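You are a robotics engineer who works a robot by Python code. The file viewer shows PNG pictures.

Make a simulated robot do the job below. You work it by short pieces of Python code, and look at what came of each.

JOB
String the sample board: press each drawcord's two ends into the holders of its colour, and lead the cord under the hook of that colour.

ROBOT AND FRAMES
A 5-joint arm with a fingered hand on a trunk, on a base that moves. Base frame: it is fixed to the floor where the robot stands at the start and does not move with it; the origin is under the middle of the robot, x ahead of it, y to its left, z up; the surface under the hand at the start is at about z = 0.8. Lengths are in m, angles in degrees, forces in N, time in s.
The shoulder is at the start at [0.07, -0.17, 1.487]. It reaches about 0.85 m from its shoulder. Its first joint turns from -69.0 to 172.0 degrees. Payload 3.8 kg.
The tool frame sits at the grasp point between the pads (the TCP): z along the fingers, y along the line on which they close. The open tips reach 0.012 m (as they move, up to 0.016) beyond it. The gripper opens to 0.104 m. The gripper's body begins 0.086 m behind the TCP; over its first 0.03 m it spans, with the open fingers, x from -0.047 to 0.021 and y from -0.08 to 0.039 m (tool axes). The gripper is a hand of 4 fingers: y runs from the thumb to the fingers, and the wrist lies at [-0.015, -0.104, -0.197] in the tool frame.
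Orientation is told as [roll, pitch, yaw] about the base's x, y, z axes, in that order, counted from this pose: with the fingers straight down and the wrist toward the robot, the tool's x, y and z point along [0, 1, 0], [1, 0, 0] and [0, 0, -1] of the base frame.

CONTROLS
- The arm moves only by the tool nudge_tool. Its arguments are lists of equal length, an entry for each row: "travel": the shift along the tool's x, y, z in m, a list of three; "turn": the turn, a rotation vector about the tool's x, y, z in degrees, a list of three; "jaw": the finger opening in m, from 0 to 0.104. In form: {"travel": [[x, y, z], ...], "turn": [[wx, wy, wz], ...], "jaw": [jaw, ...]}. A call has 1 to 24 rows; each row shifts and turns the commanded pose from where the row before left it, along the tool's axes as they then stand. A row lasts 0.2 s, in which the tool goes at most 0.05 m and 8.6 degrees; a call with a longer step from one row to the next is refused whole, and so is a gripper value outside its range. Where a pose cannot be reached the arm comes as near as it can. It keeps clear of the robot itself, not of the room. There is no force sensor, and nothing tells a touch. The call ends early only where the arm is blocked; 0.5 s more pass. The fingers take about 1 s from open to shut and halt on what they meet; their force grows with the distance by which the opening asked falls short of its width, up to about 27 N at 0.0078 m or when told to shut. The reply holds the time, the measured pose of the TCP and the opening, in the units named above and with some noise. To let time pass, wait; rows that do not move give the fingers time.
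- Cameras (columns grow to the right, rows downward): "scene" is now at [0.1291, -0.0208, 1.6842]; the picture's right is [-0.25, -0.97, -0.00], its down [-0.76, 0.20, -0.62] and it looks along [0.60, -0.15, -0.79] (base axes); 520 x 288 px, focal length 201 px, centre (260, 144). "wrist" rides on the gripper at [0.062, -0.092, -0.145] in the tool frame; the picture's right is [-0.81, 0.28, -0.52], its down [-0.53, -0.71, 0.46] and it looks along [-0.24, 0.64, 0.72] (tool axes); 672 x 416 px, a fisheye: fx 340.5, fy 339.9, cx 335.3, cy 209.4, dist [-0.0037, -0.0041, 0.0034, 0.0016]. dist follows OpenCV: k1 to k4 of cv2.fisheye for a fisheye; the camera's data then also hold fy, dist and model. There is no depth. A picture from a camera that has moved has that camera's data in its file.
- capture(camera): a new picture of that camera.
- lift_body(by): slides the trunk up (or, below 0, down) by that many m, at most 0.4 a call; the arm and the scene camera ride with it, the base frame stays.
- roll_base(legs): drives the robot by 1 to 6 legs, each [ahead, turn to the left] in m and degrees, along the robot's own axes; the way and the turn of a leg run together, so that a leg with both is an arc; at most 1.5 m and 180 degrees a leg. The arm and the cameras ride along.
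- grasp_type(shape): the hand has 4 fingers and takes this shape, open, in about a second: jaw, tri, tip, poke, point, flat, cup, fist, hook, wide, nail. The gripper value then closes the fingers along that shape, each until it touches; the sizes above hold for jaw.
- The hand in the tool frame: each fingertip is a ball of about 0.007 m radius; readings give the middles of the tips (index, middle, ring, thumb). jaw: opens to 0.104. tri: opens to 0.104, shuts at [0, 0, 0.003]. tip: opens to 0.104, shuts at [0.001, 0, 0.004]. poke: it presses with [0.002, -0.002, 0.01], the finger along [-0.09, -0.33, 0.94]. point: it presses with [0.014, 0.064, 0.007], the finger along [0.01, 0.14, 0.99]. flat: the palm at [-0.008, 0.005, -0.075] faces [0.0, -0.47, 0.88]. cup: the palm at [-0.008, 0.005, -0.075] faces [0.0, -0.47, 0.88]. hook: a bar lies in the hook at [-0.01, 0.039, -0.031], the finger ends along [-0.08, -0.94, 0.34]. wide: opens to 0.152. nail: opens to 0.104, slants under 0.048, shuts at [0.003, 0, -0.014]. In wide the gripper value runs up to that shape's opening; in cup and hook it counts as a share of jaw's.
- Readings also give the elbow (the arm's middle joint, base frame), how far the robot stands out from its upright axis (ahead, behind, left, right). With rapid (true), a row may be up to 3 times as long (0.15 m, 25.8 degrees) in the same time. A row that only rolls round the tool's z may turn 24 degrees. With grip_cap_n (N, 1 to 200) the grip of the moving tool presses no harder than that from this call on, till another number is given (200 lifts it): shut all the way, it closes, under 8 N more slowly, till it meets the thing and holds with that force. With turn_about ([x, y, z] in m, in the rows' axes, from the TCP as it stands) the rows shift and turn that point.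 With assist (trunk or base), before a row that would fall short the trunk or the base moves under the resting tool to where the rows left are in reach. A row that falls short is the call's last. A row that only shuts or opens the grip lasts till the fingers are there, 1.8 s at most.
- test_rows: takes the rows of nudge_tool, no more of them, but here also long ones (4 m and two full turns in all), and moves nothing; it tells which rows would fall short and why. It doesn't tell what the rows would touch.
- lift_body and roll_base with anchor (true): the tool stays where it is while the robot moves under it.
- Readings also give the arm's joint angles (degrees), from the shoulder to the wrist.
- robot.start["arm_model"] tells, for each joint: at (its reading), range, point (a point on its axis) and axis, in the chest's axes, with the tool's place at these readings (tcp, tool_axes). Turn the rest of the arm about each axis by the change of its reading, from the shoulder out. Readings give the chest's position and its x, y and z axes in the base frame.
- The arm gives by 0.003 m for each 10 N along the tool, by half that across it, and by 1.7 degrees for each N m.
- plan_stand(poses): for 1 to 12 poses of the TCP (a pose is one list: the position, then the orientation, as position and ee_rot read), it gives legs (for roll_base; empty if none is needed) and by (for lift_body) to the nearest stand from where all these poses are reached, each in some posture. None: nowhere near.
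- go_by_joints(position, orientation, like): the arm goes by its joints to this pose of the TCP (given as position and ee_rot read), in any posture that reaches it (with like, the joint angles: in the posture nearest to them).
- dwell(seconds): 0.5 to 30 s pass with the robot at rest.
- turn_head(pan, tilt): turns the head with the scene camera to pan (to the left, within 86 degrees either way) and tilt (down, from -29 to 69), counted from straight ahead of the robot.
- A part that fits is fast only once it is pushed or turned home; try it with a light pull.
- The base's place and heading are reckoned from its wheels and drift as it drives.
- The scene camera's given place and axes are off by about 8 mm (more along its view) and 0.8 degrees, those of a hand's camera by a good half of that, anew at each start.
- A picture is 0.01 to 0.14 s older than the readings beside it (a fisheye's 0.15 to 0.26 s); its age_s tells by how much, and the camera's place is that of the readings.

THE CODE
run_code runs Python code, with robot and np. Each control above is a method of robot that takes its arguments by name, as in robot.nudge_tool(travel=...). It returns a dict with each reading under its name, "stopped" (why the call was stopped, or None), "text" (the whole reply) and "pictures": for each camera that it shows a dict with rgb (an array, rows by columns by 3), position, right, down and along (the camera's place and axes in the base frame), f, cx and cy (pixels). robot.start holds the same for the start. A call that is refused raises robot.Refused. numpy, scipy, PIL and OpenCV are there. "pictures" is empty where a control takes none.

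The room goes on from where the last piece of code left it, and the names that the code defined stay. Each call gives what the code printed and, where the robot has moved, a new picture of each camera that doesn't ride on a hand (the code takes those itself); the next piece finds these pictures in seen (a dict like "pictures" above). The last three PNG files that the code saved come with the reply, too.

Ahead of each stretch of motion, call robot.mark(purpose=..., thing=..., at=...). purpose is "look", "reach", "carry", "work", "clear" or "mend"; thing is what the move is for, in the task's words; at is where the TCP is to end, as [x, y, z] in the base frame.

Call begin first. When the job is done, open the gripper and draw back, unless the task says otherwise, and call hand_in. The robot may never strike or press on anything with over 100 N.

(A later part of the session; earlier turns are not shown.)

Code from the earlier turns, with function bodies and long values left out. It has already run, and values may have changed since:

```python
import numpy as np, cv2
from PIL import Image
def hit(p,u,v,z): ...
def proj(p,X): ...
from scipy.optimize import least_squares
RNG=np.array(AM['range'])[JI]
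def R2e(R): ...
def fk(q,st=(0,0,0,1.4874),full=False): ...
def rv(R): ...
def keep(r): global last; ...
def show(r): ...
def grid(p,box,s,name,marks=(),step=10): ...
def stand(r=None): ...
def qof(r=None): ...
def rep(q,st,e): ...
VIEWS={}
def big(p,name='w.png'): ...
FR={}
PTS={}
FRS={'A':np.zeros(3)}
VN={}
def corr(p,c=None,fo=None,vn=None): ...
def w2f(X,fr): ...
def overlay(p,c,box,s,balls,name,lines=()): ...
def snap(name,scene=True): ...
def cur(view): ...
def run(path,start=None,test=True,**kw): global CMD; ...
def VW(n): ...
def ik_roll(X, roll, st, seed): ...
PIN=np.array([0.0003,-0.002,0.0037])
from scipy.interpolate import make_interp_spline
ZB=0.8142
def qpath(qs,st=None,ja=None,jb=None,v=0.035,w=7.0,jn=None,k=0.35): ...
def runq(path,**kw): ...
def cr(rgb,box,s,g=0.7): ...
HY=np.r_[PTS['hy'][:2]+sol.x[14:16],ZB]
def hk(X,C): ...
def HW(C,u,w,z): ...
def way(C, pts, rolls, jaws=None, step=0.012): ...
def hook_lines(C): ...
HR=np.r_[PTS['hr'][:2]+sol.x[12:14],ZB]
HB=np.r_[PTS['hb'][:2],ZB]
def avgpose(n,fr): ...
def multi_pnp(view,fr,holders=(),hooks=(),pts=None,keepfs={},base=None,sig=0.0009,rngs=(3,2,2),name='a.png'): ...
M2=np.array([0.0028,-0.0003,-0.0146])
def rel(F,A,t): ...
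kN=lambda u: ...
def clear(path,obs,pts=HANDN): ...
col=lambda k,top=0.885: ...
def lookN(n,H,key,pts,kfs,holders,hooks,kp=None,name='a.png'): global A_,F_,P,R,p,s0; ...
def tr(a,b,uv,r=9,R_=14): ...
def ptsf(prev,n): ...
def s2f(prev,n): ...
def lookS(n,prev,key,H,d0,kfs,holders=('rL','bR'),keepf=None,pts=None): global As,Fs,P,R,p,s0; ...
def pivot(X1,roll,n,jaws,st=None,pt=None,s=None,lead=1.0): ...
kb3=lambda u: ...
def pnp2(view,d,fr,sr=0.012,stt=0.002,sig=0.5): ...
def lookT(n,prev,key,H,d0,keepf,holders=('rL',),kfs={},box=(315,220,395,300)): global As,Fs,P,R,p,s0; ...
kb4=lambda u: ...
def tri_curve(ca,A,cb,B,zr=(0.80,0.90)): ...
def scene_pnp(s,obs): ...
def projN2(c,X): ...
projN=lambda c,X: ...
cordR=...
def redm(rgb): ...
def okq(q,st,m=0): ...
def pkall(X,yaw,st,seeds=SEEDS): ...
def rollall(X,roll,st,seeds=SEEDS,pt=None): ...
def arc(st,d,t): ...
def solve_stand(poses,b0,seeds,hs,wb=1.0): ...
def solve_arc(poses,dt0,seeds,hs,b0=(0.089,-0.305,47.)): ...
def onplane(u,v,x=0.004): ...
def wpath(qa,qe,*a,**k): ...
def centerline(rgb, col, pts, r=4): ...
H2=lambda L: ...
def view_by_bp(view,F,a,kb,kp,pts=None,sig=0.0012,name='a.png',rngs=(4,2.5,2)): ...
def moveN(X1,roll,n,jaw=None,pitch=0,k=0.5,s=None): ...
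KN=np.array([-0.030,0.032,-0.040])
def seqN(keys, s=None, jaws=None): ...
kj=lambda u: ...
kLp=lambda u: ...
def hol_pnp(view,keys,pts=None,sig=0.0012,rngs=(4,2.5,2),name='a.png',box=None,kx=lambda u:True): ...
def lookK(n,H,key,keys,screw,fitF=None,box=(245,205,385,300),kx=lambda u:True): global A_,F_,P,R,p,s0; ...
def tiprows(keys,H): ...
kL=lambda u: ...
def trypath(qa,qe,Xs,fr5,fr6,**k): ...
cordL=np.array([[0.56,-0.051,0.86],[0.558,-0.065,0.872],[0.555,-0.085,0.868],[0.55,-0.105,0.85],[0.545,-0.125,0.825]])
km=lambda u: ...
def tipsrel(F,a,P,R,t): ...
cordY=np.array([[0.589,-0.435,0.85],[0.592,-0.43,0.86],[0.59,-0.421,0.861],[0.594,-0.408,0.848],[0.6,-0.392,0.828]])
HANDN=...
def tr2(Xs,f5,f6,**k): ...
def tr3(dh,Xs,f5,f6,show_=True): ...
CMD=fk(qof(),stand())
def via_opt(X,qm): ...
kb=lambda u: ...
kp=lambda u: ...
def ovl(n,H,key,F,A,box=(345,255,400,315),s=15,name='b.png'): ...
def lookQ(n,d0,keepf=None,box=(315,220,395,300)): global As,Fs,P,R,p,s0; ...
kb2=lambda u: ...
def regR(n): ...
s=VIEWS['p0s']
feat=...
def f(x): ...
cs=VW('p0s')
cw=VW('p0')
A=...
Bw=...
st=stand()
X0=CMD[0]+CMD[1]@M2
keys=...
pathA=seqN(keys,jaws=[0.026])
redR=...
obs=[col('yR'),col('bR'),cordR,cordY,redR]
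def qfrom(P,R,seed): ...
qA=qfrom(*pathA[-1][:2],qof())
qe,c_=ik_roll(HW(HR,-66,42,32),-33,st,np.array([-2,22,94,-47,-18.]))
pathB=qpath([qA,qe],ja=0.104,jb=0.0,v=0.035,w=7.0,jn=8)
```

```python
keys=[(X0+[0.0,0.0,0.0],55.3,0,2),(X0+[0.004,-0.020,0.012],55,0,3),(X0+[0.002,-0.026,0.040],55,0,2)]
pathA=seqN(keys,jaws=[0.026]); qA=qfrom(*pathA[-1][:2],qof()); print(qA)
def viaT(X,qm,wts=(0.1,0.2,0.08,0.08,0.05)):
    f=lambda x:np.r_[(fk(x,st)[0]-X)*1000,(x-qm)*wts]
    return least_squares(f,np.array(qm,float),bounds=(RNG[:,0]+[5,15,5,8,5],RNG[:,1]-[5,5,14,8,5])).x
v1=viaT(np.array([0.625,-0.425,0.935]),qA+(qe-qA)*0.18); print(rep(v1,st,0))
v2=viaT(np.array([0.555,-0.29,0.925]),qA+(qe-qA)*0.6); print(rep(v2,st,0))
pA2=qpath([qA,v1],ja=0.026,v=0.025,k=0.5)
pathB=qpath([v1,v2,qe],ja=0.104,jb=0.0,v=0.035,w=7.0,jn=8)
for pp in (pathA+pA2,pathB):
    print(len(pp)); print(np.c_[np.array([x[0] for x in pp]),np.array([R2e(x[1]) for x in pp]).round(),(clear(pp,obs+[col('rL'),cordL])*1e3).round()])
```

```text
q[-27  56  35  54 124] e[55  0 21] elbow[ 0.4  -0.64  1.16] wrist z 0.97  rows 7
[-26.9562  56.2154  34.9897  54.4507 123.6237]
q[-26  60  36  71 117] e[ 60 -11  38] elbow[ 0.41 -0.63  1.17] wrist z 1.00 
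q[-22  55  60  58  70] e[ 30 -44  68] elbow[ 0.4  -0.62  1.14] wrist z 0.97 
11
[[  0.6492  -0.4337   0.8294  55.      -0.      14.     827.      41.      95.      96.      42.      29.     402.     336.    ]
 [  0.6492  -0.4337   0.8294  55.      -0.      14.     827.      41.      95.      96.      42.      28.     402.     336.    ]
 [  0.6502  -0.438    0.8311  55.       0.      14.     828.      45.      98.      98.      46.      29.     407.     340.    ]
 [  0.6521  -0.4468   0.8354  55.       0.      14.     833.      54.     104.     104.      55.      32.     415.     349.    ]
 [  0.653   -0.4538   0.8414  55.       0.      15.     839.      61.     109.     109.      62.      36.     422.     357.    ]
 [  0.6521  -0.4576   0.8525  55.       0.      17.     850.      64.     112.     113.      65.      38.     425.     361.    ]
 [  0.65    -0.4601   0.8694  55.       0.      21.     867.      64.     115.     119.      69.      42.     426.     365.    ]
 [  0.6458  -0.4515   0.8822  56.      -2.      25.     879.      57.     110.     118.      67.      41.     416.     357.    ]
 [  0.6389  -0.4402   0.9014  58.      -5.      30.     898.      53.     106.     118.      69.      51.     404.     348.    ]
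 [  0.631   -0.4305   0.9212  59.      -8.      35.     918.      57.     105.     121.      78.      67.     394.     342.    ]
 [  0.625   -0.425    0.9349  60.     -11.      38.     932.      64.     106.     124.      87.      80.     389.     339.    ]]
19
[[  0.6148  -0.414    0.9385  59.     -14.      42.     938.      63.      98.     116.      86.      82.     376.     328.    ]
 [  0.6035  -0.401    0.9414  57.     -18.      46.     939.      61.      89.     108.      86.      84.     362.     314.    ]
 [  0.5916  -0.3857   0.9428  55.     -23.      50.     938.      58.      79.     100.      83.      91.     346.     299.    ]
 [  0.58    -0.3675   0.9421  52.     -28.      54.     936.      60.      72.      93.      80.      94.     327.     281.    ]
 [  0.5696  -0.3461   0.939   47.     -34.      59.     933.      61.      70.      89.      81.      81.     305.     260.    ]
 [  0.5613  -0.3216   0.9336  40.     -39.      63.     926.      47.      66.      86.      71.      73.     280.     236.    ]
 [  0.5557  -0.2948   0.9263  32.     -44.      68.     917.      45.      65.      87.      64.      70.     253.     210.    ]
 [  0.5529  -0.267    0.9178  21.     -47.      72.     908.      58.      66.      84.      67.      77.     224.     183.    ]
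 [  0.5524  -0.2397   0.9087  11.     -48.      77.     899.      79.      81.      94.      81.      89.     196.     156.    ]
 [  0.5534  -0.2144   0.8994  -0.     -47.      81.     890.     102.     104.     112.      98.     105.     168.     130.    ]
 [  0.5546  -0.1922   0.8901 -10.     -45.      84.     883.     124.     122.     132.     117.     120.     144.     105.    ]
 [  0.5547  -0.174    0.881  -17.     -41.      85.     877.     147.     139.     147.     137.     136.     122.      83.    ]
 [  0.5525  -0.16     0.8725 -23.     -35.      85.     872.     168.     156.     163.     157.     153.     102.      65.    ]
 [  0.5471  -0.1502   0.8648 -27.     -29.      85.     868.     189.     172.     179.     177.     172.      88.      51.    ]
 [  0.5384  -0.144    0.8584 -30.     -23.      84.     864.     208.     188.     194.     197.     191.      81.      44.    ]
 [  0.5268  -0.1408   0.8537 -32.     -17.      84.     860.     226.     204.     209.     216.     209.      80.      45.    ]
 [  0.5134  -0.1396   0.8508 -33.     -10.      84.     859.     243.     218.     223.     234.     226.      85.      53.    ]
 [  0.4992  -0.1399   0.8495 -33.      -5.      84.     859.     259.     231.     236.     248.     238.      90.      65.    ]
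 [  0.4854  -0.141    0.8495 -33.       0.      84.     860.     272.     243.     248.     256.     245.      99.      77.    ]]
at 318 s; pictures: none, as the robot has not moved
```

```python
v1=viaT(np.array([0.635,-0.435,0.92]),qA+(qe-qA)*0.15,wts=(0.1,0.1,0.1,0.2,0.1)); print(rep(v1,st,0))
for fr,X in [(0.55,[0.57,-0.31,0.915]),(0.6,[0.55,-0.28,0.905])]:
  for wts in [(0.1,0.1,0.1,0.2,0.1),(0.1,0.1,0.1,0.5,0.3)]:
    v2=viaT(np.array(X),v1+(qe-v1)*fr,wts=wts); print(rep(v2,st,0))
seed=v1
Xs=[fk(v1,st)[0]+(fk(qe,st)[0]-fk(v1,st)[0])*t+[0,0,0.03*np.sin(np.pi*t)] for t in np.linspace(0,1,13)]
for t,X in zip(np.linspace(0,1,13),Xs):
    q,c_=ik_roll(X,55-88*t,st,seed); seed=q; print(X.round(3),rep(q,st,c_*1e3))
```

```text
q[-43  73  52  52 110] e[36 -4 50] elbow[ 0.44 -0.64  1.24] wrist z 1.06 
q[-48  88  86  21  59] e[ -8  -8 102] elbow[ 0.48 -0.6   1.31] wrist z 1.10 
q[-53  95  92  11  50] e[-17   3 113] elbow[ 0.49 -0.56  1.33] wrist z 1.11 
q[-41  75 104 -12  32] e[-30  -4 103] elbow[ 0.45 -0.63  1.25] wrist z 1.07 
q[-41  75 103 -11  33] e[-29  -5 103] elbow[ 0.45 -0.63  1.25] wrist z 1.08 
[ 0.635 -0.435  0.92 ] q[-33  64  42  60 125] e[55  0 34] elbow[ 0.42 -0.64  1.2 ] wrist z 1.02 
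[ 0.623 -0.41   0.922] q[-39  70  53  52 121] e[48  0 41] elbow[ 0.44 -0.64  1.23] wrist z 1.05 
[ 0.61  -0.386  0.923] q[-43  76  61  45 117] e[40  0 48] elbow[ 0.45 -0.63  1.26] wrist z 1.07 
[ 0.598 -0.361  0.923] q[-47  81  69  38 113] e[33  0 56] elbow[ 0.46 -0.62  1.28] wrist z 1.08 
[ 0.585 -0.337  0.922] q[-49  87  76  30 108] e[26  0 62] elbow[ 0.47 -0.6   1.3 ] wrist z 1.10 
[ 0.573 -0.312  0.919] q[-51  91  84  19 105] e[18  0 66] elbow[ 0.48 -0.58  1.32] wrist z 1.11 
[ 0.56  -0.288  0.915] q[-51  95  94   0 107] e[11  0 61] elbow[ 0.49 -0.57  1.33] wrist z 1.11 
[ 0.548 -0.263  0.908] q[-66 117 107 -37 149] e[ 4  0 34] elbow[ 0.49 -0.45  1.37] wrist z 1.11 ERR 0.011
[ 0.535 -0.239  0.899] q[-66 123 107 -33 138] e[-3  2 49] elbow[ 0.49 -0.42  1.39] wrist z 1.12 ERR 3.410
[ 0.523 -0.214  0.888] q[-66 128 108 -32 129] e[-10   3  62] elbow[ 0.48 -0.39  1.4 ] wrist z 1.13 ERR 16.126
[ 0.51  -0.19   0.876] q[-66 134 109 -33 122] e[-15   5  72] elbow[ 0.47 -0.36  1.41] wrist z 1.13 ERR 42.064
[ 0.498 -0.166  0.863] q[-66 139 110 -34 117] e[-20   6  81] elbow[ 0.45 -0.33  1.41] wrist z 1.14 ERR 83.890
[ 0.485 -0.141  0.849] q[-66 144 110 -35 114] e[-24   8  88] elbow[ 0.44 -0.31  1.42] wrist z 1.15 ERR 142.768
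at 318 s; pictures: none, as the robot has not moved
```

```python
from scipy.optimize import minimize
qe,c_=ik_roll(HW(HR,-66,42,32),-30,st,np.array([-2,22,94,-47,-18.])); print(rep(qe,st,c_))
N=16
def cost_res(x):
    Q=np.vstack([qA,x.reshape(N-1,5),qe]); ps=[fk(q,st) for q in Q]; P=np.array([a for a,b in ps])
    dR=np.array([rv(b[1]@a[1].T) for a,b in zip(ps,ps[1:])])
    zmin=np.array([(a+HANDN@b.T)[:,2].min() for a,b in ps]); t=np.linspace(0,1,N+1)
    need=np.interp(t,[0,0.15,0.6,1],[0.865,0.905,0.895,0.855])
    return np.r_[(np.diff(Q,axis=0)*[0.12,0.12,0.08,0.04,0.03]).ravel(),(np.diff(P,axis=0)/0.02).ravel(),(np.degrees(dR)/7).ravel(),(np.diff(P,2,axis=0)/0.006).ravel(),(np.diff(Q,2,axis=0)*0.15).ravel(),np.clip(need-zmin,0,None)[1:-1]/0.002]
vm=np.array([-24,42,85,5,95.])
Q0=make_interp_spline([0,0.5,1],np.array([qA,vm,qe]),k=2)(np.linspace(0,1,N+1))[1:-1]
r=least_squares(cost_res,Q0.ravel(),x_scale=10,max_nfev=60); Q=np.vstack([qA,r.x.reshape(N-1,5),qe])
for q in Q: print(fk(q,st)[0].round(3),rep(q,st,0))
```

```text
q[  0  21  97 -55 -14] e[-30   0  80] elbow[ 0.28 -0.5   1.02] wrist z 1.03 
[ 0.65  -0.46   0.869] q[-27  56  35  54 124] e[55  0 21] elbow[ 0.4  -0.64  1.16] wrist z 0.97 
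[ 0.648 -0.434  0.893] q[-29  60  41  54 120] e[53 -4 29] elbow[ 0.41 -0.64  1.18] wrist z 0.99 
[ 0.645 -0.408  0.91 ] q[-30  63  46  52 116] e[50 -7 35] elbow[ 0.42 -0.64  1.19] wrist z 1.01 
[ 0.64  -0.382  0.918] q[-31  65  52  49 112] e[ 46 -10  40] elbow[ 0.43 -0.64  1.2 ] wrist z 1.02 
[ 0.635 -0.357  0.92 ] q[-31  66  57  44 108] e[ 42 -13  44] elbow[ 0.43 -0.64  1.21] wrist z 1.03 
[ 0.628 -0.333  0.919] q[-31  67  63  38 102] e[ 37 -16  47] elbow[ 0.43 -0.63  1.21] wrist z 1.03 
[ 0.619 -0.31   0.915] q[-31  67  68  31  96] e[ 32 -19  50] elbow[ 0.43 -0.63  1.21] wrist z 1.03 
[ 0.61  -0.289  0.91 ] q[-30  66  74  23  89] e[ 25 -21  53] elbow[ 0.43 -0.63  1.2 ] wrist z 1.03 
[ 0.599 -0.269  0.904] q[-29  64  80  14  81] e[ 18 -24  57] elbow[ 0.42 -0.63  1.19] wrist z 1.03 
[ 0.587 -0.25   0.898] q[-27  61  86   5  71] e[ 11 -25  60] elbow[ 0.41 -0.63  1.18] wrist z 1.03 
[ 0.574 -0.232  0.893] q[-24  56  90  -5  61] e[  3 -26  62] elbow[ 0.4  -0.63  1.15] wrist z 1.02 
[ 0.561 -0.216  0.886] q[-21  51  94 -14  49] e[ -5 -26  65] elbow[ 0.38 -0.62  1.13] wrist z 1.02 
[ 0.547 -0.201  0.88 ] q[-17  44  97 -23  36] e[-12 -24  68] elbow[ 0.36 -0.61  1.1 ] wrist z 1.02 
[ 0.532 -0.185  0.872] q[-13  38  99 -31  24] e[-19 -20  71] elbow[ 0.34 -0.59  1.07] wrist z 1.02 
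[ 0.517 -0.17   0.865] q[ -9  32 100 -39  11] e[-24 -15  73] elbow[ 0.32 -0.56  1.05] wrist z 1.02 
[ 0.501 -0.156  0.857] q[ -4  26  99 -47  -2] e[-28  -8  77] elbow[ 0.3  -0.53  1.03] wrist z 1.02 
[ 0.486 -0.141  0.85 ] q[  0  21  97 -55 -14] e[-30   0  80] elbow[ 0.28 -0.5   1.02] wrist z 1.03
at 318 s; pictures: none, as the robot has not moved
```

```python
pA2=qpath(Q[:4],ja=0.026,v=0.03,k=0.3)
full=pathA+pA2
print((clear(full,obs)*1e3).round())
robot.mark(purpose='clear',thing='red drawcord, right end',at=full[-1][0].round(3).tolist())
r=run(full,start=CMD); JAW=0.026
p=snap('p1'); big(p,'w.png')
```

```text
[[827.  41.  95.  96.  42.  29.]
 [827.  41.  95.  96.  42.  28.]
 [828.  45.  98.  98.  46.  29.]
 [833.  54. 104. 104.  55.  32.]
 [839.  61. 109. 109.  62.  36.]
 [850.  64. 112. 113.  65.  38.]
 [867.  64. 115. 119.  69.  42.]
 [883.  57. 110. 119.  67.  39.]
 [902.  54. 106. 119.  69.  45.]
 [919.  54. 104. 121.  75.  59.]
 [926.  56. 104. 121.  77.  69.]]
t 320.3 P [0.6402, -0.3819, 0.9165] e [46.7, -10.1, 39.7] w 0.0264 q [-30.9, 65.0, 51.4, 49.4, 112.5] base [-0.0268, -0.4881, 69.1] h 1.3356 stopped None
p1 reading - camera-derived TCP (mm) [-0.453   0.3933 -0.1535] deg [ 0.1998 -0.0704 -0.0157]
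at 320 s; pictures: scene, w.png
```

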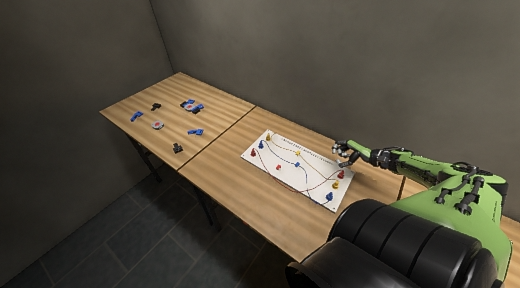

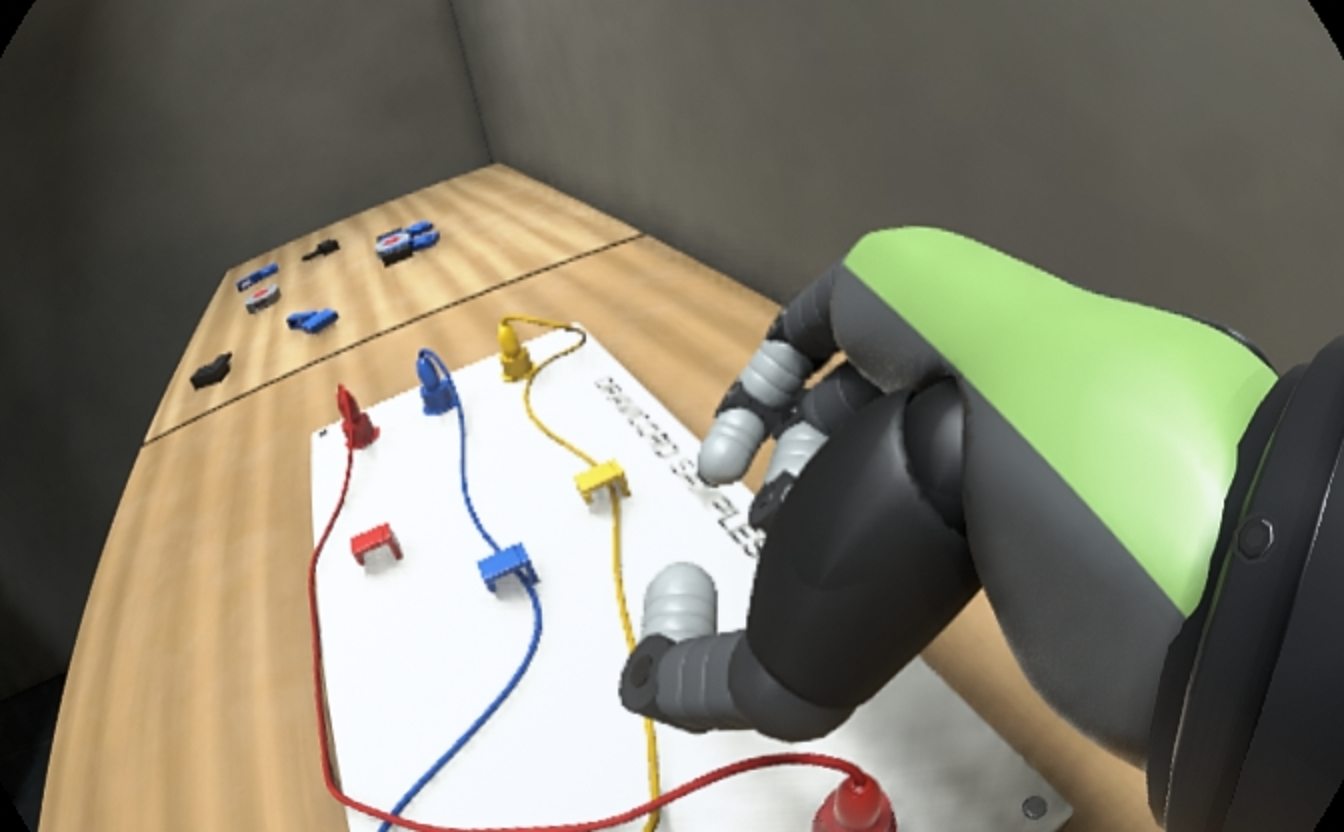

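```python
avgpose('p1','D'); multi_pnp('p1','D',hooks=(HY,HB,HR))
robot.mark(purpose='reach',thing='red drawcord',at=fk(qe,st)[0].round(3).tolist())
r=keep(robot.grasp_type(shape='tip')); show(r); JAW=0.104
st=stand(); qe,c_=ik_roll(HW(HR,-66,42,32),-30,st,qe)
Qb=np.vstack([qof(),Q[5:-1:2],qe])
pathB=qpath(Qb,ja=0.104,jb=0.0,v=0.035,w=7.0,jn=7)
cl=(clear(pathB,obs+[col('rL'),cordL])*1e3).round(); print(np.c_[np.array([x[0] for x in pathB]),cl])
assert cl[:,0].min()>855
r=runq(pathB,grip_cap_n=8); JAW=0.0
p=snap('p2'); big(p,'w.png'); print(last['fingertips'])
```

```text
p1 [('h', 51, np.float64(0.39)), ('h', 56, np.float64(0.3)), ('h', 47, np.float64(0.65))] moved [0.4 0.2 0. ] [-0.   -0.01 -0.05]
t 321.2 P [0.6402, -0.3818, 0.9165] e [46.6, -10.1, 39.6] w 0.0964 q [-30.8, 65.0, 51.3, 49.4, 112.6] base [-0.0268, -0.4881, 69.1] h 1.3356 stopped None
[[  0.6369  -0.3624   0.9179 926.      61.     104.     121.      77.      71.     326.     280.    ]
 [  0.6304  -0.3399   0.9171 925.      70.     106.     122.      80.      79.     302.     257.    ]
 [  0.6222  -0.3164   0.9139 922.      77.     104.     123.      89.      87.     276.     233.    ]
 [  0.6126  -0.2933   0.9089 917.      76.     106.     122.      95.      89.     249.     208.    ]
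 [  0.6014  -0.2714   0.903  911.      80.     108.     125.      95.      96.     224.     183.    ]
 [  0.5891  -0.2514   0.8969 904.      92.     107.     124.     102.     110.     198.     159.    ]
 [  0.5753  -0.2326   0.8905 897.     110.     110.     126.     116.     127.     174.     136.    ]
 [  0.5606  -0.2149   0.8839 891.     134.     122.     135.     136.     146.     151.     114.    ]
 [  0.5451  -0.1981   0.8763 883.     162.     141.     152.     161.     164.     131.      94.    ]
 [  0.5299  -0.1825   0.8688 876.     190.     165.     173.     187.     185.     114.      79.    ]
 [  0.5166  -0.1691   0.8616 870.     215.     188.     195.     210.     206.     104.      70.    ]
 [  0.5043  -0.1574   0.8558 865.     238.     210.     216.     232.     224.     100.      67.    ]
 [  0.4936  -0.1478   0.8521 862.     258.     229.     234.     248.     237.      96.      71.    ]
 [  0.4857  -0.1409   0.8496 860.     273.     244.     249.     258.     247.      95.      75.    ]]
t 324.6 P [0.4845, -0.1416, 0.8482] e [-30.0, 0.4, 80.3] w 0.0 q [0.5, 21.3, 97.4, -56.2, -13.8] base [-0.0268, -0.4881, 69.1] h 1.3353 stopped None
p2 reading - camera-derived TCP (mm) [-0.5657 -0.7423 -1.7675] deg [-0.0214  0.1345 -0.1015]
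[[0.0022, 0.0031, 0.0038], [-0.0077, -0.0043, -0.0495], [-0.0253, -0.0071, -0.0576], [-0.0002, -0.0072, 0.0032]]
at 325 s; pictures: scene, w.png
```

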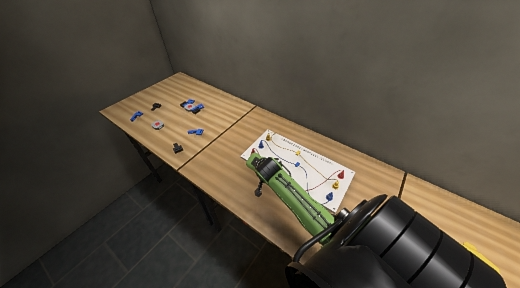

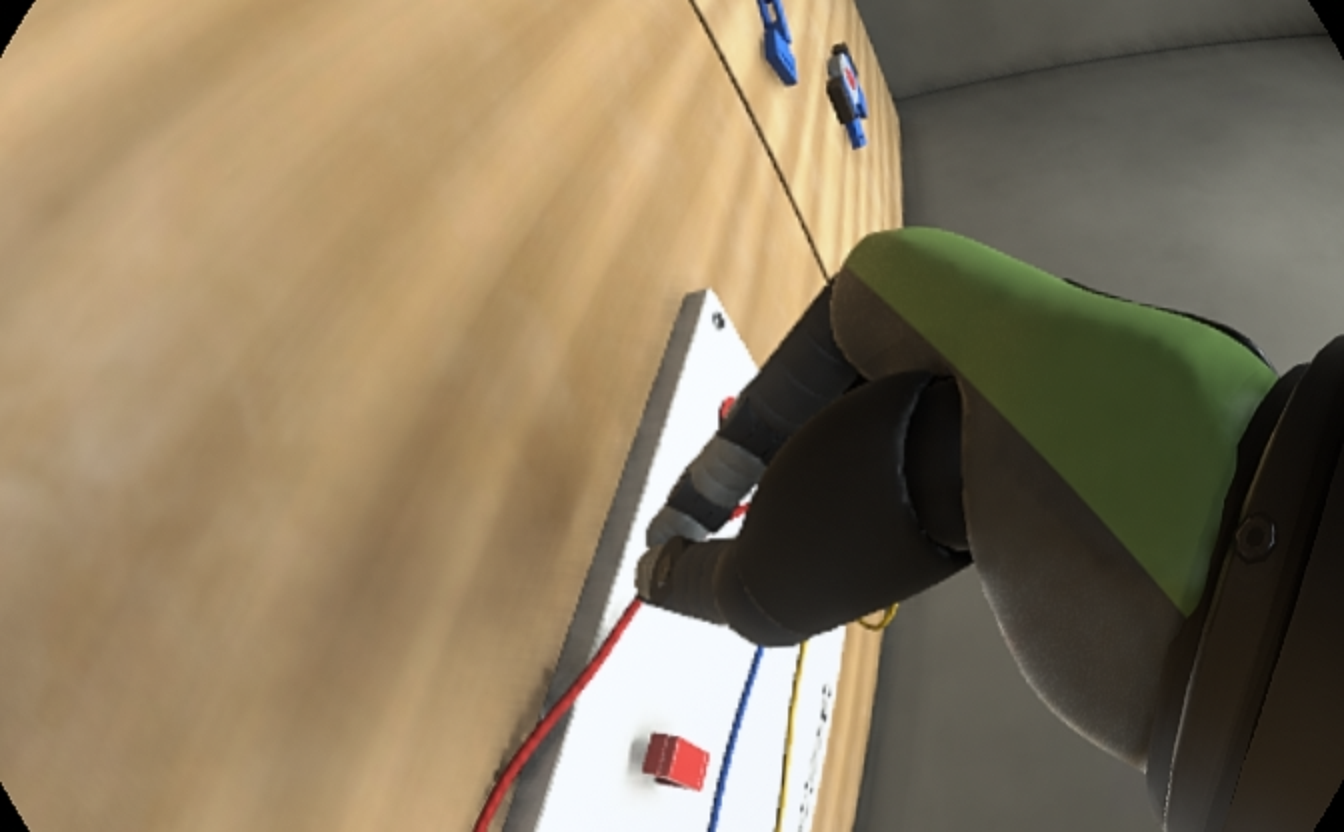

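```python
p=VIEWS['p2']; avgpose('p2','D'); c=VW('p2'); print(proj(c,PTS['c4']),proj(c,PTS['s4']))
grid(p,(335,130,375,175),16,'b.png',marks=[proj(c,PTS['c4']),proj(c,PTS['s4'])],step=5)
edge=[PTS['c4']+(PTS['c3']-PTS['c4'])*t for t in np.linspace(0,0.6,30)]
overlay(p,c,(225,240,400,416),6,[],'a.png',lines=hook_lines(HR)+[(edge,(0,255,255))])
A=centerline(p['rgb'],'r',[(318,303),(305,323),(290,342),(270,365),(252,390),(241,413)],r=4)
for u,v in A[::3]: print((round(u),round(v)),hk(hit(c,u,v,ZB+0.002),HR).round(1))
```

```text
[355.8195 144.2022] [359.9337 161.1967]
(317, 303) [-34.3  41.8   2. ]
(312, 310) [-37.   35.3   2. ]
(307, 318) [-39.5  29.    2. ]
(303, 325) [-41.8  23.    2. ]
(297, 332) [-44.5  17.1   2. ]
(292, 340) [-47.4  11.4   2. ]
(286, 347) [-50.2   5.9   2. ]
(280, 354) [-53.1   0.6   2. ]
(275, 360) [-56.   -4.5   2. ]
(269, 367) [-58.6  -9.5   2. ]
(263, 374) [-61.  -14.4   2. ]
(258, 382) [-63.  -19.2   2. ]
(253, 389) [-64.8 -23.9   2. ]
(249, 397) [-66.1 -28.7   2. ]
(245, 405) [-67.1 -33.4   2. ]
at 325 s; pictures: b.png, a.png
```

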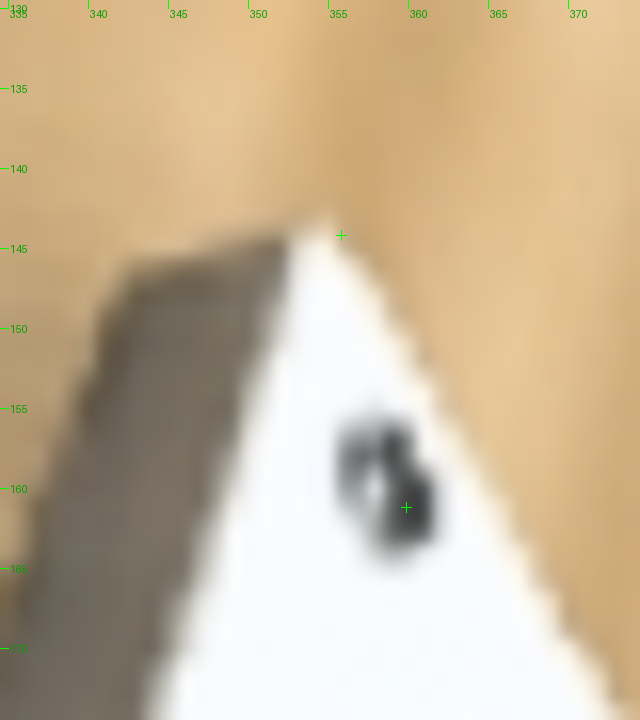

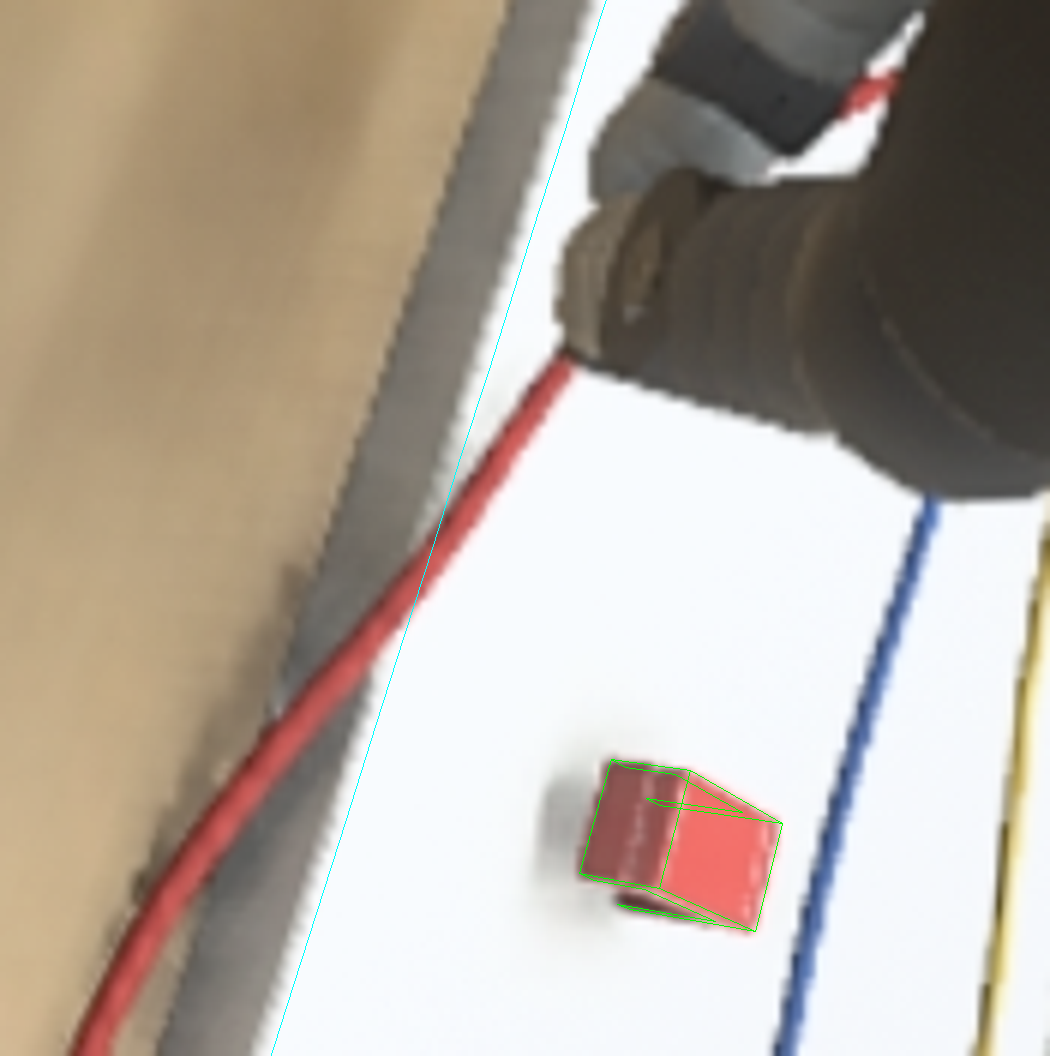

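```python
multi_pnp('p2','D',hooks=(HR,),pts={'s4':(358.8,160.0)}); s0=cur('p2'); print(hk(s0[0]+s0[1]@PIN,w2f(HR,'D')))
path=way(HR,[(-58,42,13),(-53,42,8.0),(-38,41,7.6),(-15,36,7.6),(15,30,7.6)],[-30]*5,step=0.007)
print(np.array([hk(P+R@PIN,w2f(HR,'D')) for P,R,j in path]).round(1))
robot.mark(purpose='work',thing='red drawcord under the red hook',at=path[-1][0].round(3).tolist())
r=run(path,start=s0,test=False)
p=snap('p3'); big(p,'w.png')
```

```text
p2 [('h', 62, np.float64(0.38))] moved [ 1.4  0.4 -0.2] [ 0.04  0.   -0.02]
[-65.1833  42.3558  31.5783]
q[  6  27  82 -49  -5] e[-30   0  71] elbow[ 0.32 -0.48  1.04] wrist z 1.00  14
[[-63.7  42.2  26.2]
 [-61.8  42.1  20.4]
 [-59.3  42.   15.1]
 [-56.4  42.   10.6]
 [-52.4  42.    8. ]
 [-45.8  41.7   7.7]
 [-37.8  41.    7.6]
 [-29.7  39.5   7.6]
 [-21.3  37.4   7.6]
 [-12.9  35.6   7.6]
 [ -4.9  33.9   7.6]
 [  2.6  32.4   7.6]
 [  9.4  31.1   7.6]
 [ 15.   30.    7.6]]
t 327.9 P [0.5613, -0.1583, 0.8284] e [-29.9, -0.4, 71.1] w 0.0 q [5.4, 26.8, 83.0, -49.4, -5.2] base [-0.0268, -0.4881, 69.1] h 1.3346 stopped None
p3 reading - camera-derived TCP (mm) [-2.2917 -0.1877 -0.611 ] deg [0.0762 0.0534 0.1209]
at 332 s; pictures: scene, w.png
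```

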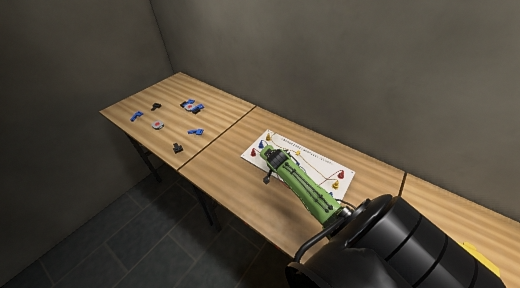

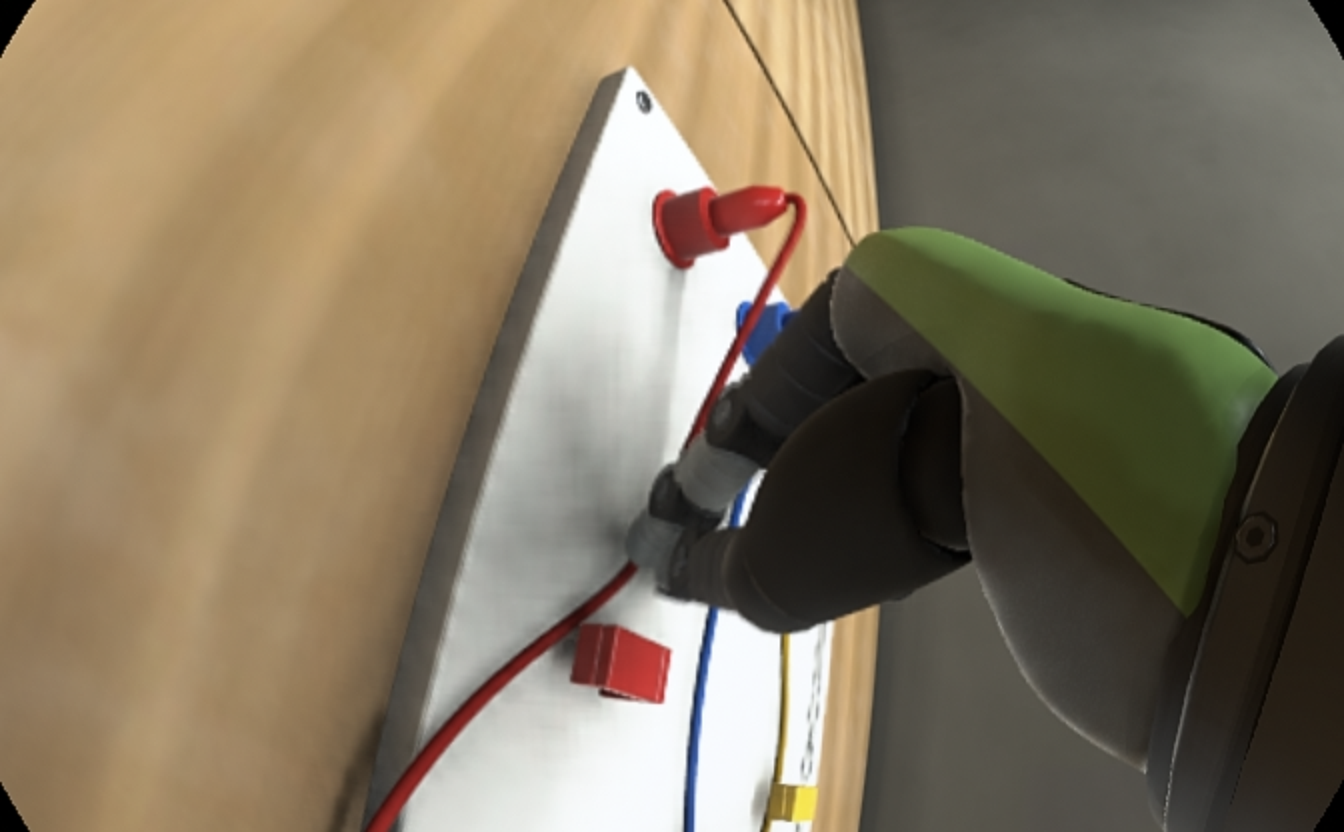

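```python
p=snap('p3'); print(last['fingertips'],CMD[0],R2e(CMD[1]),last['position'],last['ee_rot'],p['P'])
FR['p3']='D'; VN['p3']=np.r_[0,0,0,(p['Pr']-p['Pc'])/2]; multi_pnp('p3','D',holders=('rL',),hooks=(HR,),sig=0.002); c=VW('p3'); P_,R_=cur('p3')
tips=[P_+R_@t for t in np.array(last['fingertips'])]
print('PIN',hk(P_+R_@PIN,w2f(HR,'D')),[hk(t,w2f(HR,'D')).round(1) for t in tips])
overlay(p,c,(180,190,400,416),5,[(None,tips[0],0.007,(0,255,0)),(None,tips[3],0.007,(255,255,0))],'a.png',lines=hook_lines(HR)+[(edge,(0,255,255))])
Image.fromarray(cr(p['rgb'],(260,200,390,360),7,0.55)).save('b.png')
A=centerline(p['rgb'],'r',[(315,285),(295,303),(270,322),(240,348),(212,378),(190,410)],r=5)
for u,v in A[::4]: print((round(u),round(v)),hk(hit(c,u,v,ZB+0.002),HR).round(1),hk(hit(c,u,v,ZB+0.005),HR).round(1))
```

```text
p3 reading - camera-derived TCP (mm) [-2.001   0.0442  0.2903] deg [0.0447 0.0622 0.1147]
[[0.0069, -0.0012, 0.0033], [-0.0086, -0.0027, -0.0575], [-0.025, -0.0039, -0.0667], [-0.0027, -0.0056, 0.0036]] [ 0.5659 -0.1594  0.8252] [-30.       0.      70.8276] [0.5613, -0.1583, 0.8284] [-29.9, -0.4, 71.1] [ 0.5633 -0.1583  0.8281]
p3 [('rL', 38, np.float64(0.53)), ('h', 98, np.float64(0.52))] moved [ 3.7  0.4 -1.9] [ 0.09  0.01 -0.02]
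PIN [15.0331 31.549   8.8371] [array([ 9.5, 33.8,  5.9]), array([-7.4, 36.1, 66.3]), array([ 1.6, 32.4, 82.5]), array([16.6, 27.4, 10.4])]
(316, 286) [ 9.9 25.7  2. ] [ 5.8 24.2  5. ]
(307, 294) [ 4.3 19.2  2. ] [ 0.3 18.   5. ]
(298, 302) [-1.7 13.4  2. ] [-5.5 12.3  5. ]
(289, 310) [-7.3  7.9  2. ] [-11.   7.   5.]
(279, 316) [-13.4   3.2   2. ] [-16.9   2.5   5. ]
(269, 323) [-18.6  -1.4   2. ] [-21.9  -2.    5. ]
(259, 331) [-23.4  -5.8   2. ] [-26.6  -6.3   5. ]
(250, 339) [-27.5 -10.2   2. ] [-30.6 -10.6   5. ]
(241, 347) [-31.5 -14.5   2. ] [-34.4 -14.7   5. ]
(233, 355) [-34.8 -18.7   2. ] [-37.7 -18.8   5. ]
(225, 364) [-37.9 -22.9   2. ] [-40.6 -22.9   5. ]
(217, 373) [-40.7 -27.1   2. ] [-43.3 -26.9   5. ]
(210, 383) [-43.1 -31.2   2. ] [-45.7 -30.9   5. ]
(203, 392) [-45.5 -35.2   2. ] [-48.  -34.8   5. ]
(196, 402) [-47.6 -39.4   2. ] [-50.  -38.8   5. ]
at 336 s; pictures: a.png, b.png
```

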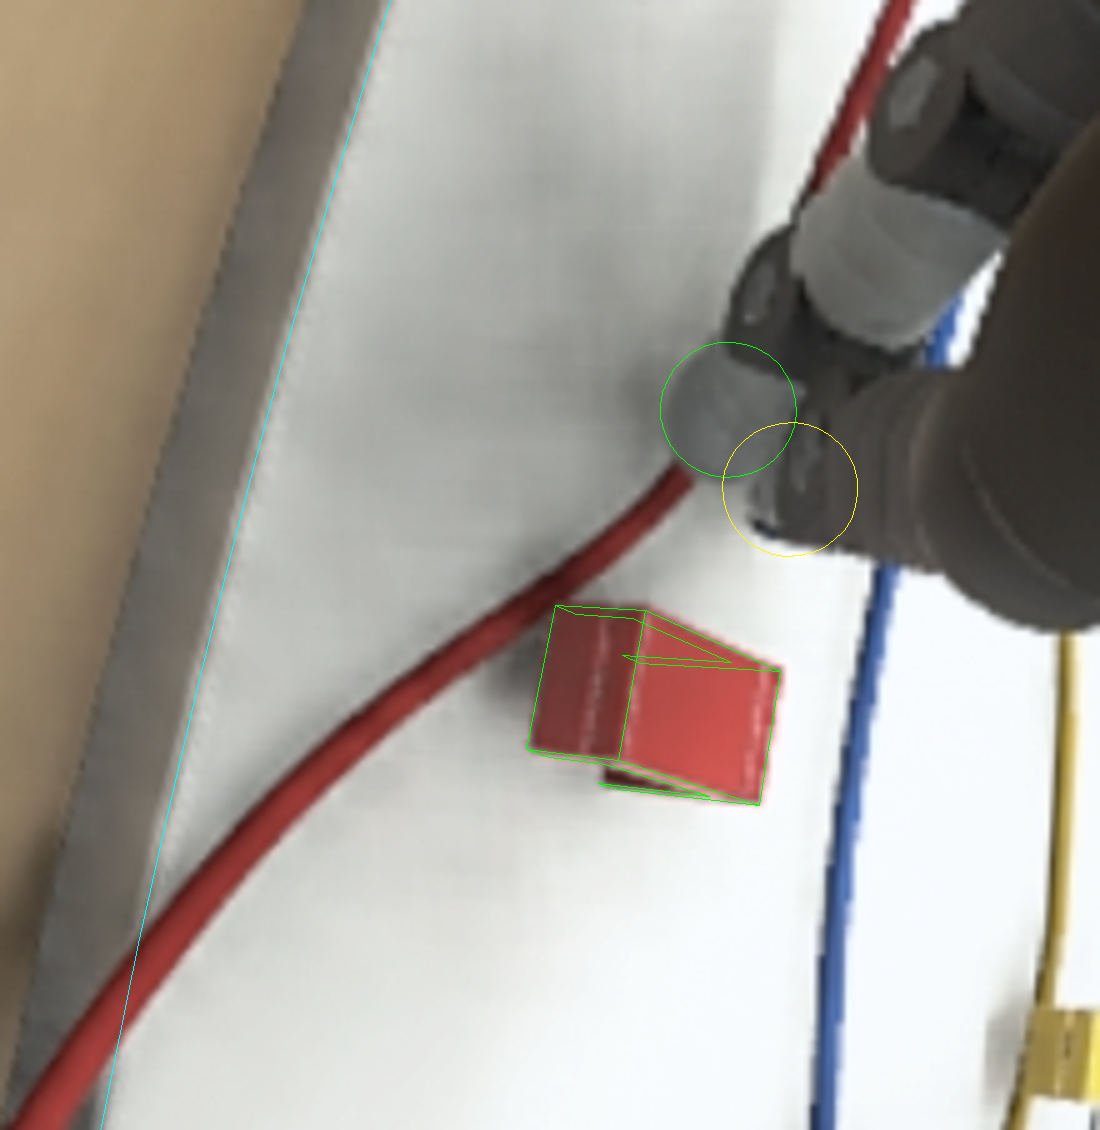

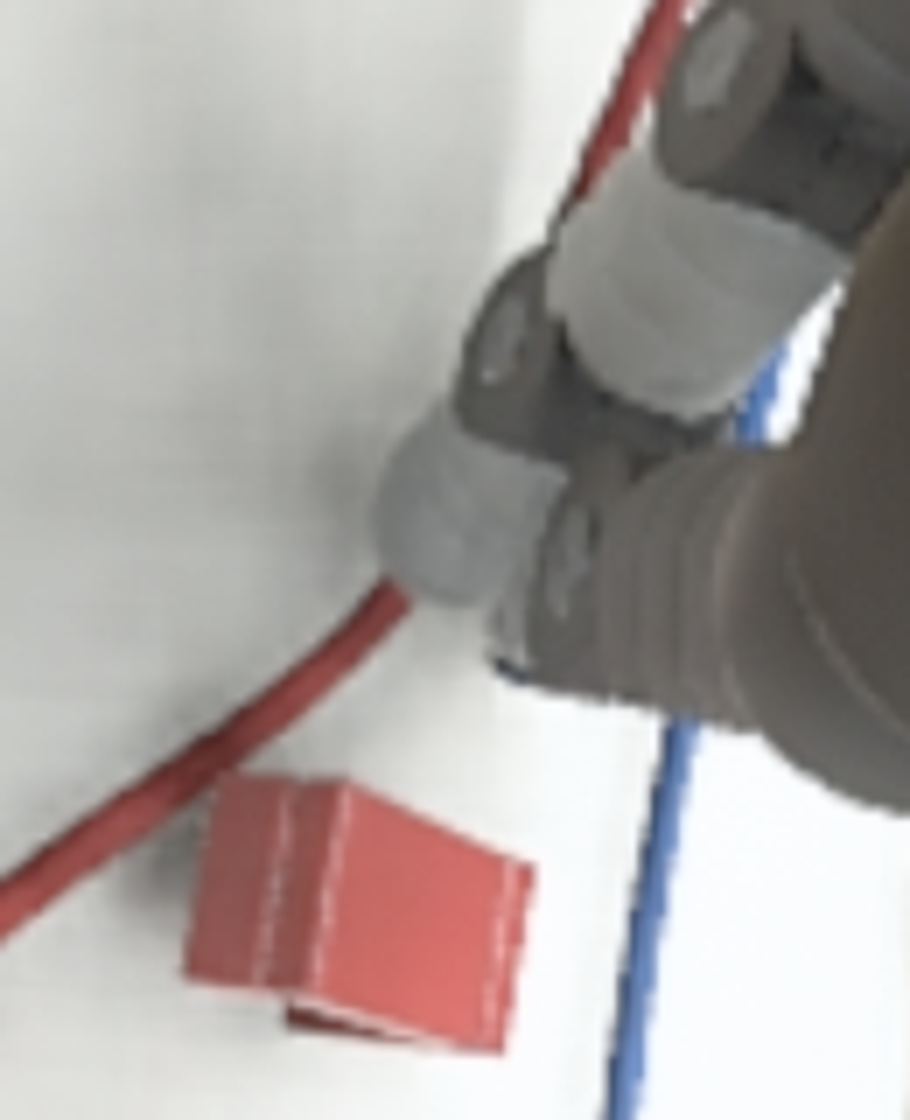

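```python
for u,v in centerline(p['rgb'],'b',[(356,305),(352,330),(348,360),(345,400)],r=4)[::6]: print(hk(hit(c,u,v,ZB+0.002),HR).round(1))
s0=CMD; print(hk(s0[0]+s0[1]@PIN,w2f(HR,'D')))
st=stand(); q=qof(); path=[]
for X in [(11.5,30.3,8.4),(9.5,30.5,9.2),(11,30.3,9.2),(16,29.5,9.1),(22,28.3,9.1),(26.5,27.4,9.1),(28,27,9.1)]:
    q,c_=ik_roll(HW(HR,*X),-30,st,q); path.append((*fk(q,st),0.0))
robot.mark(purpose='work',thing='red drawcord under the red hook',at=path[-1][0].round(3).tolist())
r=run(path,start=s0,test=False)
p=snap('p4'); big(p,'w.png'); print(last['fingertips'],CMD[0])
```

```text
[57.8 28.5  2. ]
[56.6 16.7  2. ]
[56.3  5.4  2. ]
[56.6 -5.7  2. ]
[ 57.8 -16.8   2. ]
[ 59.9 -27.9   2. ]
[15.  30.   7.6]
t 338.6 P [0.5765, -0.1648, 0.8266] e [-29.9, -0.3, 69.2] w 0.0 q [6.1, 27.8, 81.0, -49.1, -3.6] base [-0.0268, -0.4881, 69.1] h 1.3346 stopped None
p4 reading - camera-derived TCP (mm) [ 0.886  -1.3013 -1.4615] deg [-0.0013  0.0528  0.0305]
[[0.0071, -0.0046, 0.0024], [-0.0086, -0.0027, -0.0575], [-0.025, -0.0039, -0.0667], [-0.0048, -0.0025, 0.0022]] [ 0.5787 -0.1634  0.8267]
at 342 s; pictures: scene, w.png
```

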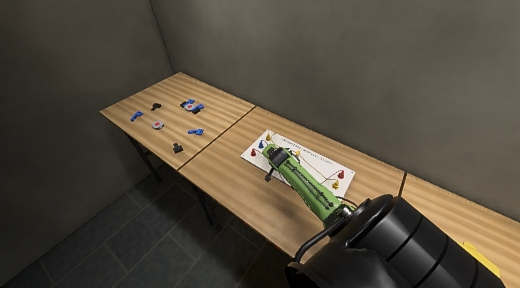

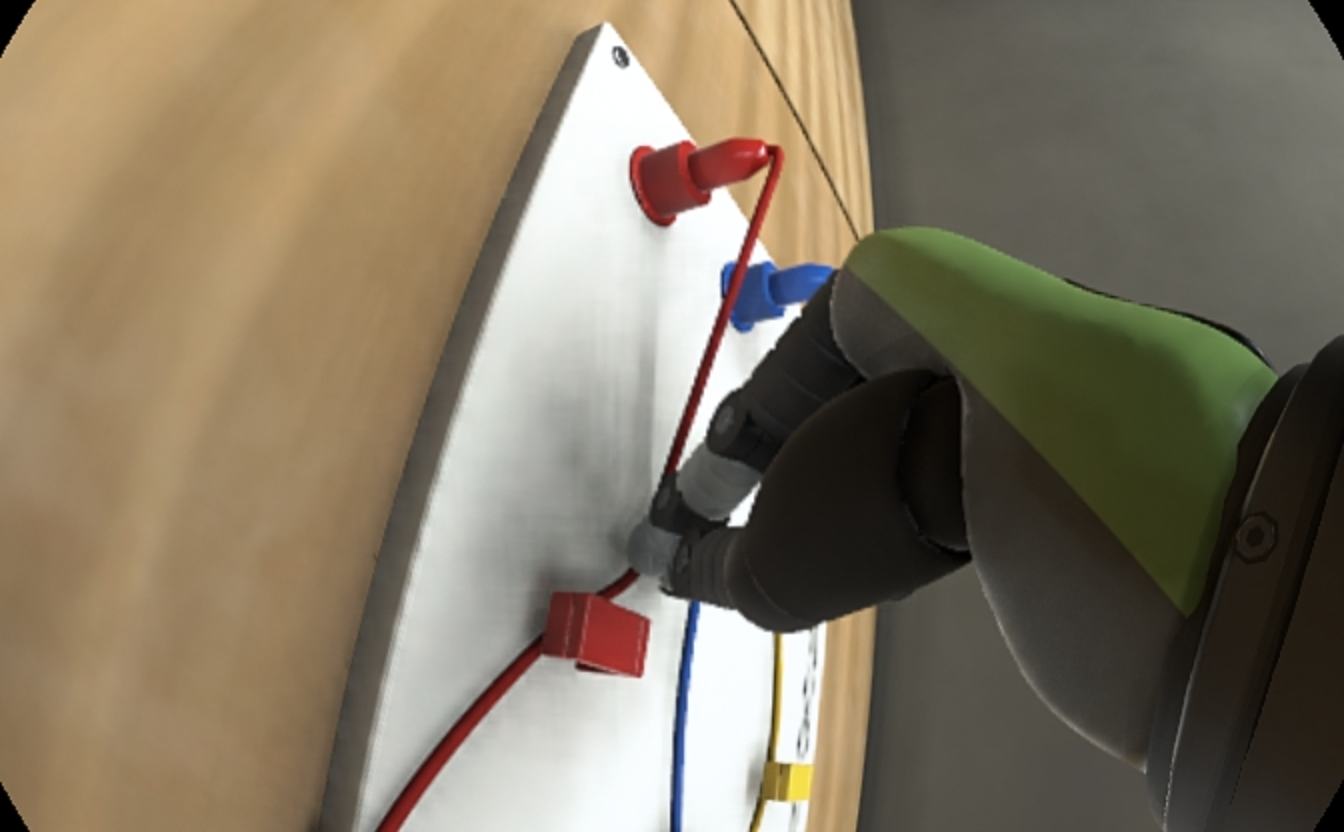

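```python
FR['p4']='D'; VN['p4']=np.r_[0,0,0,(p['Pr']-p['Pc'])/2]; multi_pnp('p4','D',holders=('rL',),hooks=(HR,),sig=0.002); c=VW('p4')
A=centerline(p['rgb'],'r',[(268,324),(250,342),(228,368),(208,393),(195,412)],r=5)
for u,v in A[::5]: print((round(u),round(v)),hk(hit(c,u,v,ZB+0.002),HR).round(1))
s0=CMD
path=way(HR,[(25,30,14),(17,28,32),(-15,-2,42),(-46,-29,24)],[-30]*4,jaws=0.0,step=0.011)
path=[(P,R,0.0 if i<3 else 0.016 if i<7 else 0.004) for i,(P,R,j) in enumerate(path)]
print(np.array([np.r_[hk(P+R@PIN,w2f(HR,'D')),j*1e3] for P,R,j in path]).round(1))
robot.mark(purpose='reach',thing='red drawcord, right of the red hook',at=path[-1][0].round(3).tolist())
r=run(path,start=s0,test=False); JAW=0.004
p=snap('p5'); big(p,'w.png'); print(last['fingertips'],CMD[0])
```

```text
p4 [('rL', 39, np.float64(0.5)), ('h', 107, np.float64(0.52))] moved [ 2.3  0.8 -1.4] [ 0.21  0.   -0.02]
(269, 325) [-7.4 -5.2  2. ]
(258, 335) [-12.6 -10.9   2. ]
(248, 346) [-17.2 -16.4   2. ]
(238, 357) [-21.4 -21.7   2. ]
(228, 369) [-25.3 -26.9   2. ]
(219, 380) [-28.9 -32.1   2. ]
(210, 392) [-32.1 -37.1   2. ]
(201, 405) [-35.1 -42.2   2. ]
q[-10  30 103 -54  -1] e[-30   0  76] elbow[ 0.31 -0.56  1.04] wrist z 1.02  11
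[[ 26.3  29.4  11.7   0. ]
 [ 23.9  29.9  16.7   0. ]
 [ 20.6  29.1  25.9   0. ]
 [ 15.7  27.4  33.   16. ]
 [  6.9  20.1  37.5  16. ]
 [ -4.5   8.5  40.8  16. ]
 [-15.3  -2.3  42.   16. ]
 [-24.6 -10.6  40.    4. ]
 [-33.1 -18.   35.4   4. ]
 [-40.3 -24.2  29.6   4. ]
 [-46.  -29.   24.    4. ]]
t 345.4 P [0.499, -0.2146, 0.8409] e [-29.9, 0.0, 75.8] w 0.0059 q [-10.5, 29.9, 103.2, -53.7, -0.9] base [-0.0268, -0.4881, 69.1] h 1.335 stopped None
p5 reading - camera-derived TCP (mm) [ 0.1375 -2.2612 -0.5008] deg [ 0.0788 -0.0211 -0.0699]
[[0.0022, 0.007, 0.0034], [-0.0089, -0.004, -0.0477], [-0.0248, -0.0073, -0.0566], [0.0007, -0.0072, 0.0021]] [ 0.5    -0.2132  0.8416]
at 345 s; pictures: scene, w.png
```

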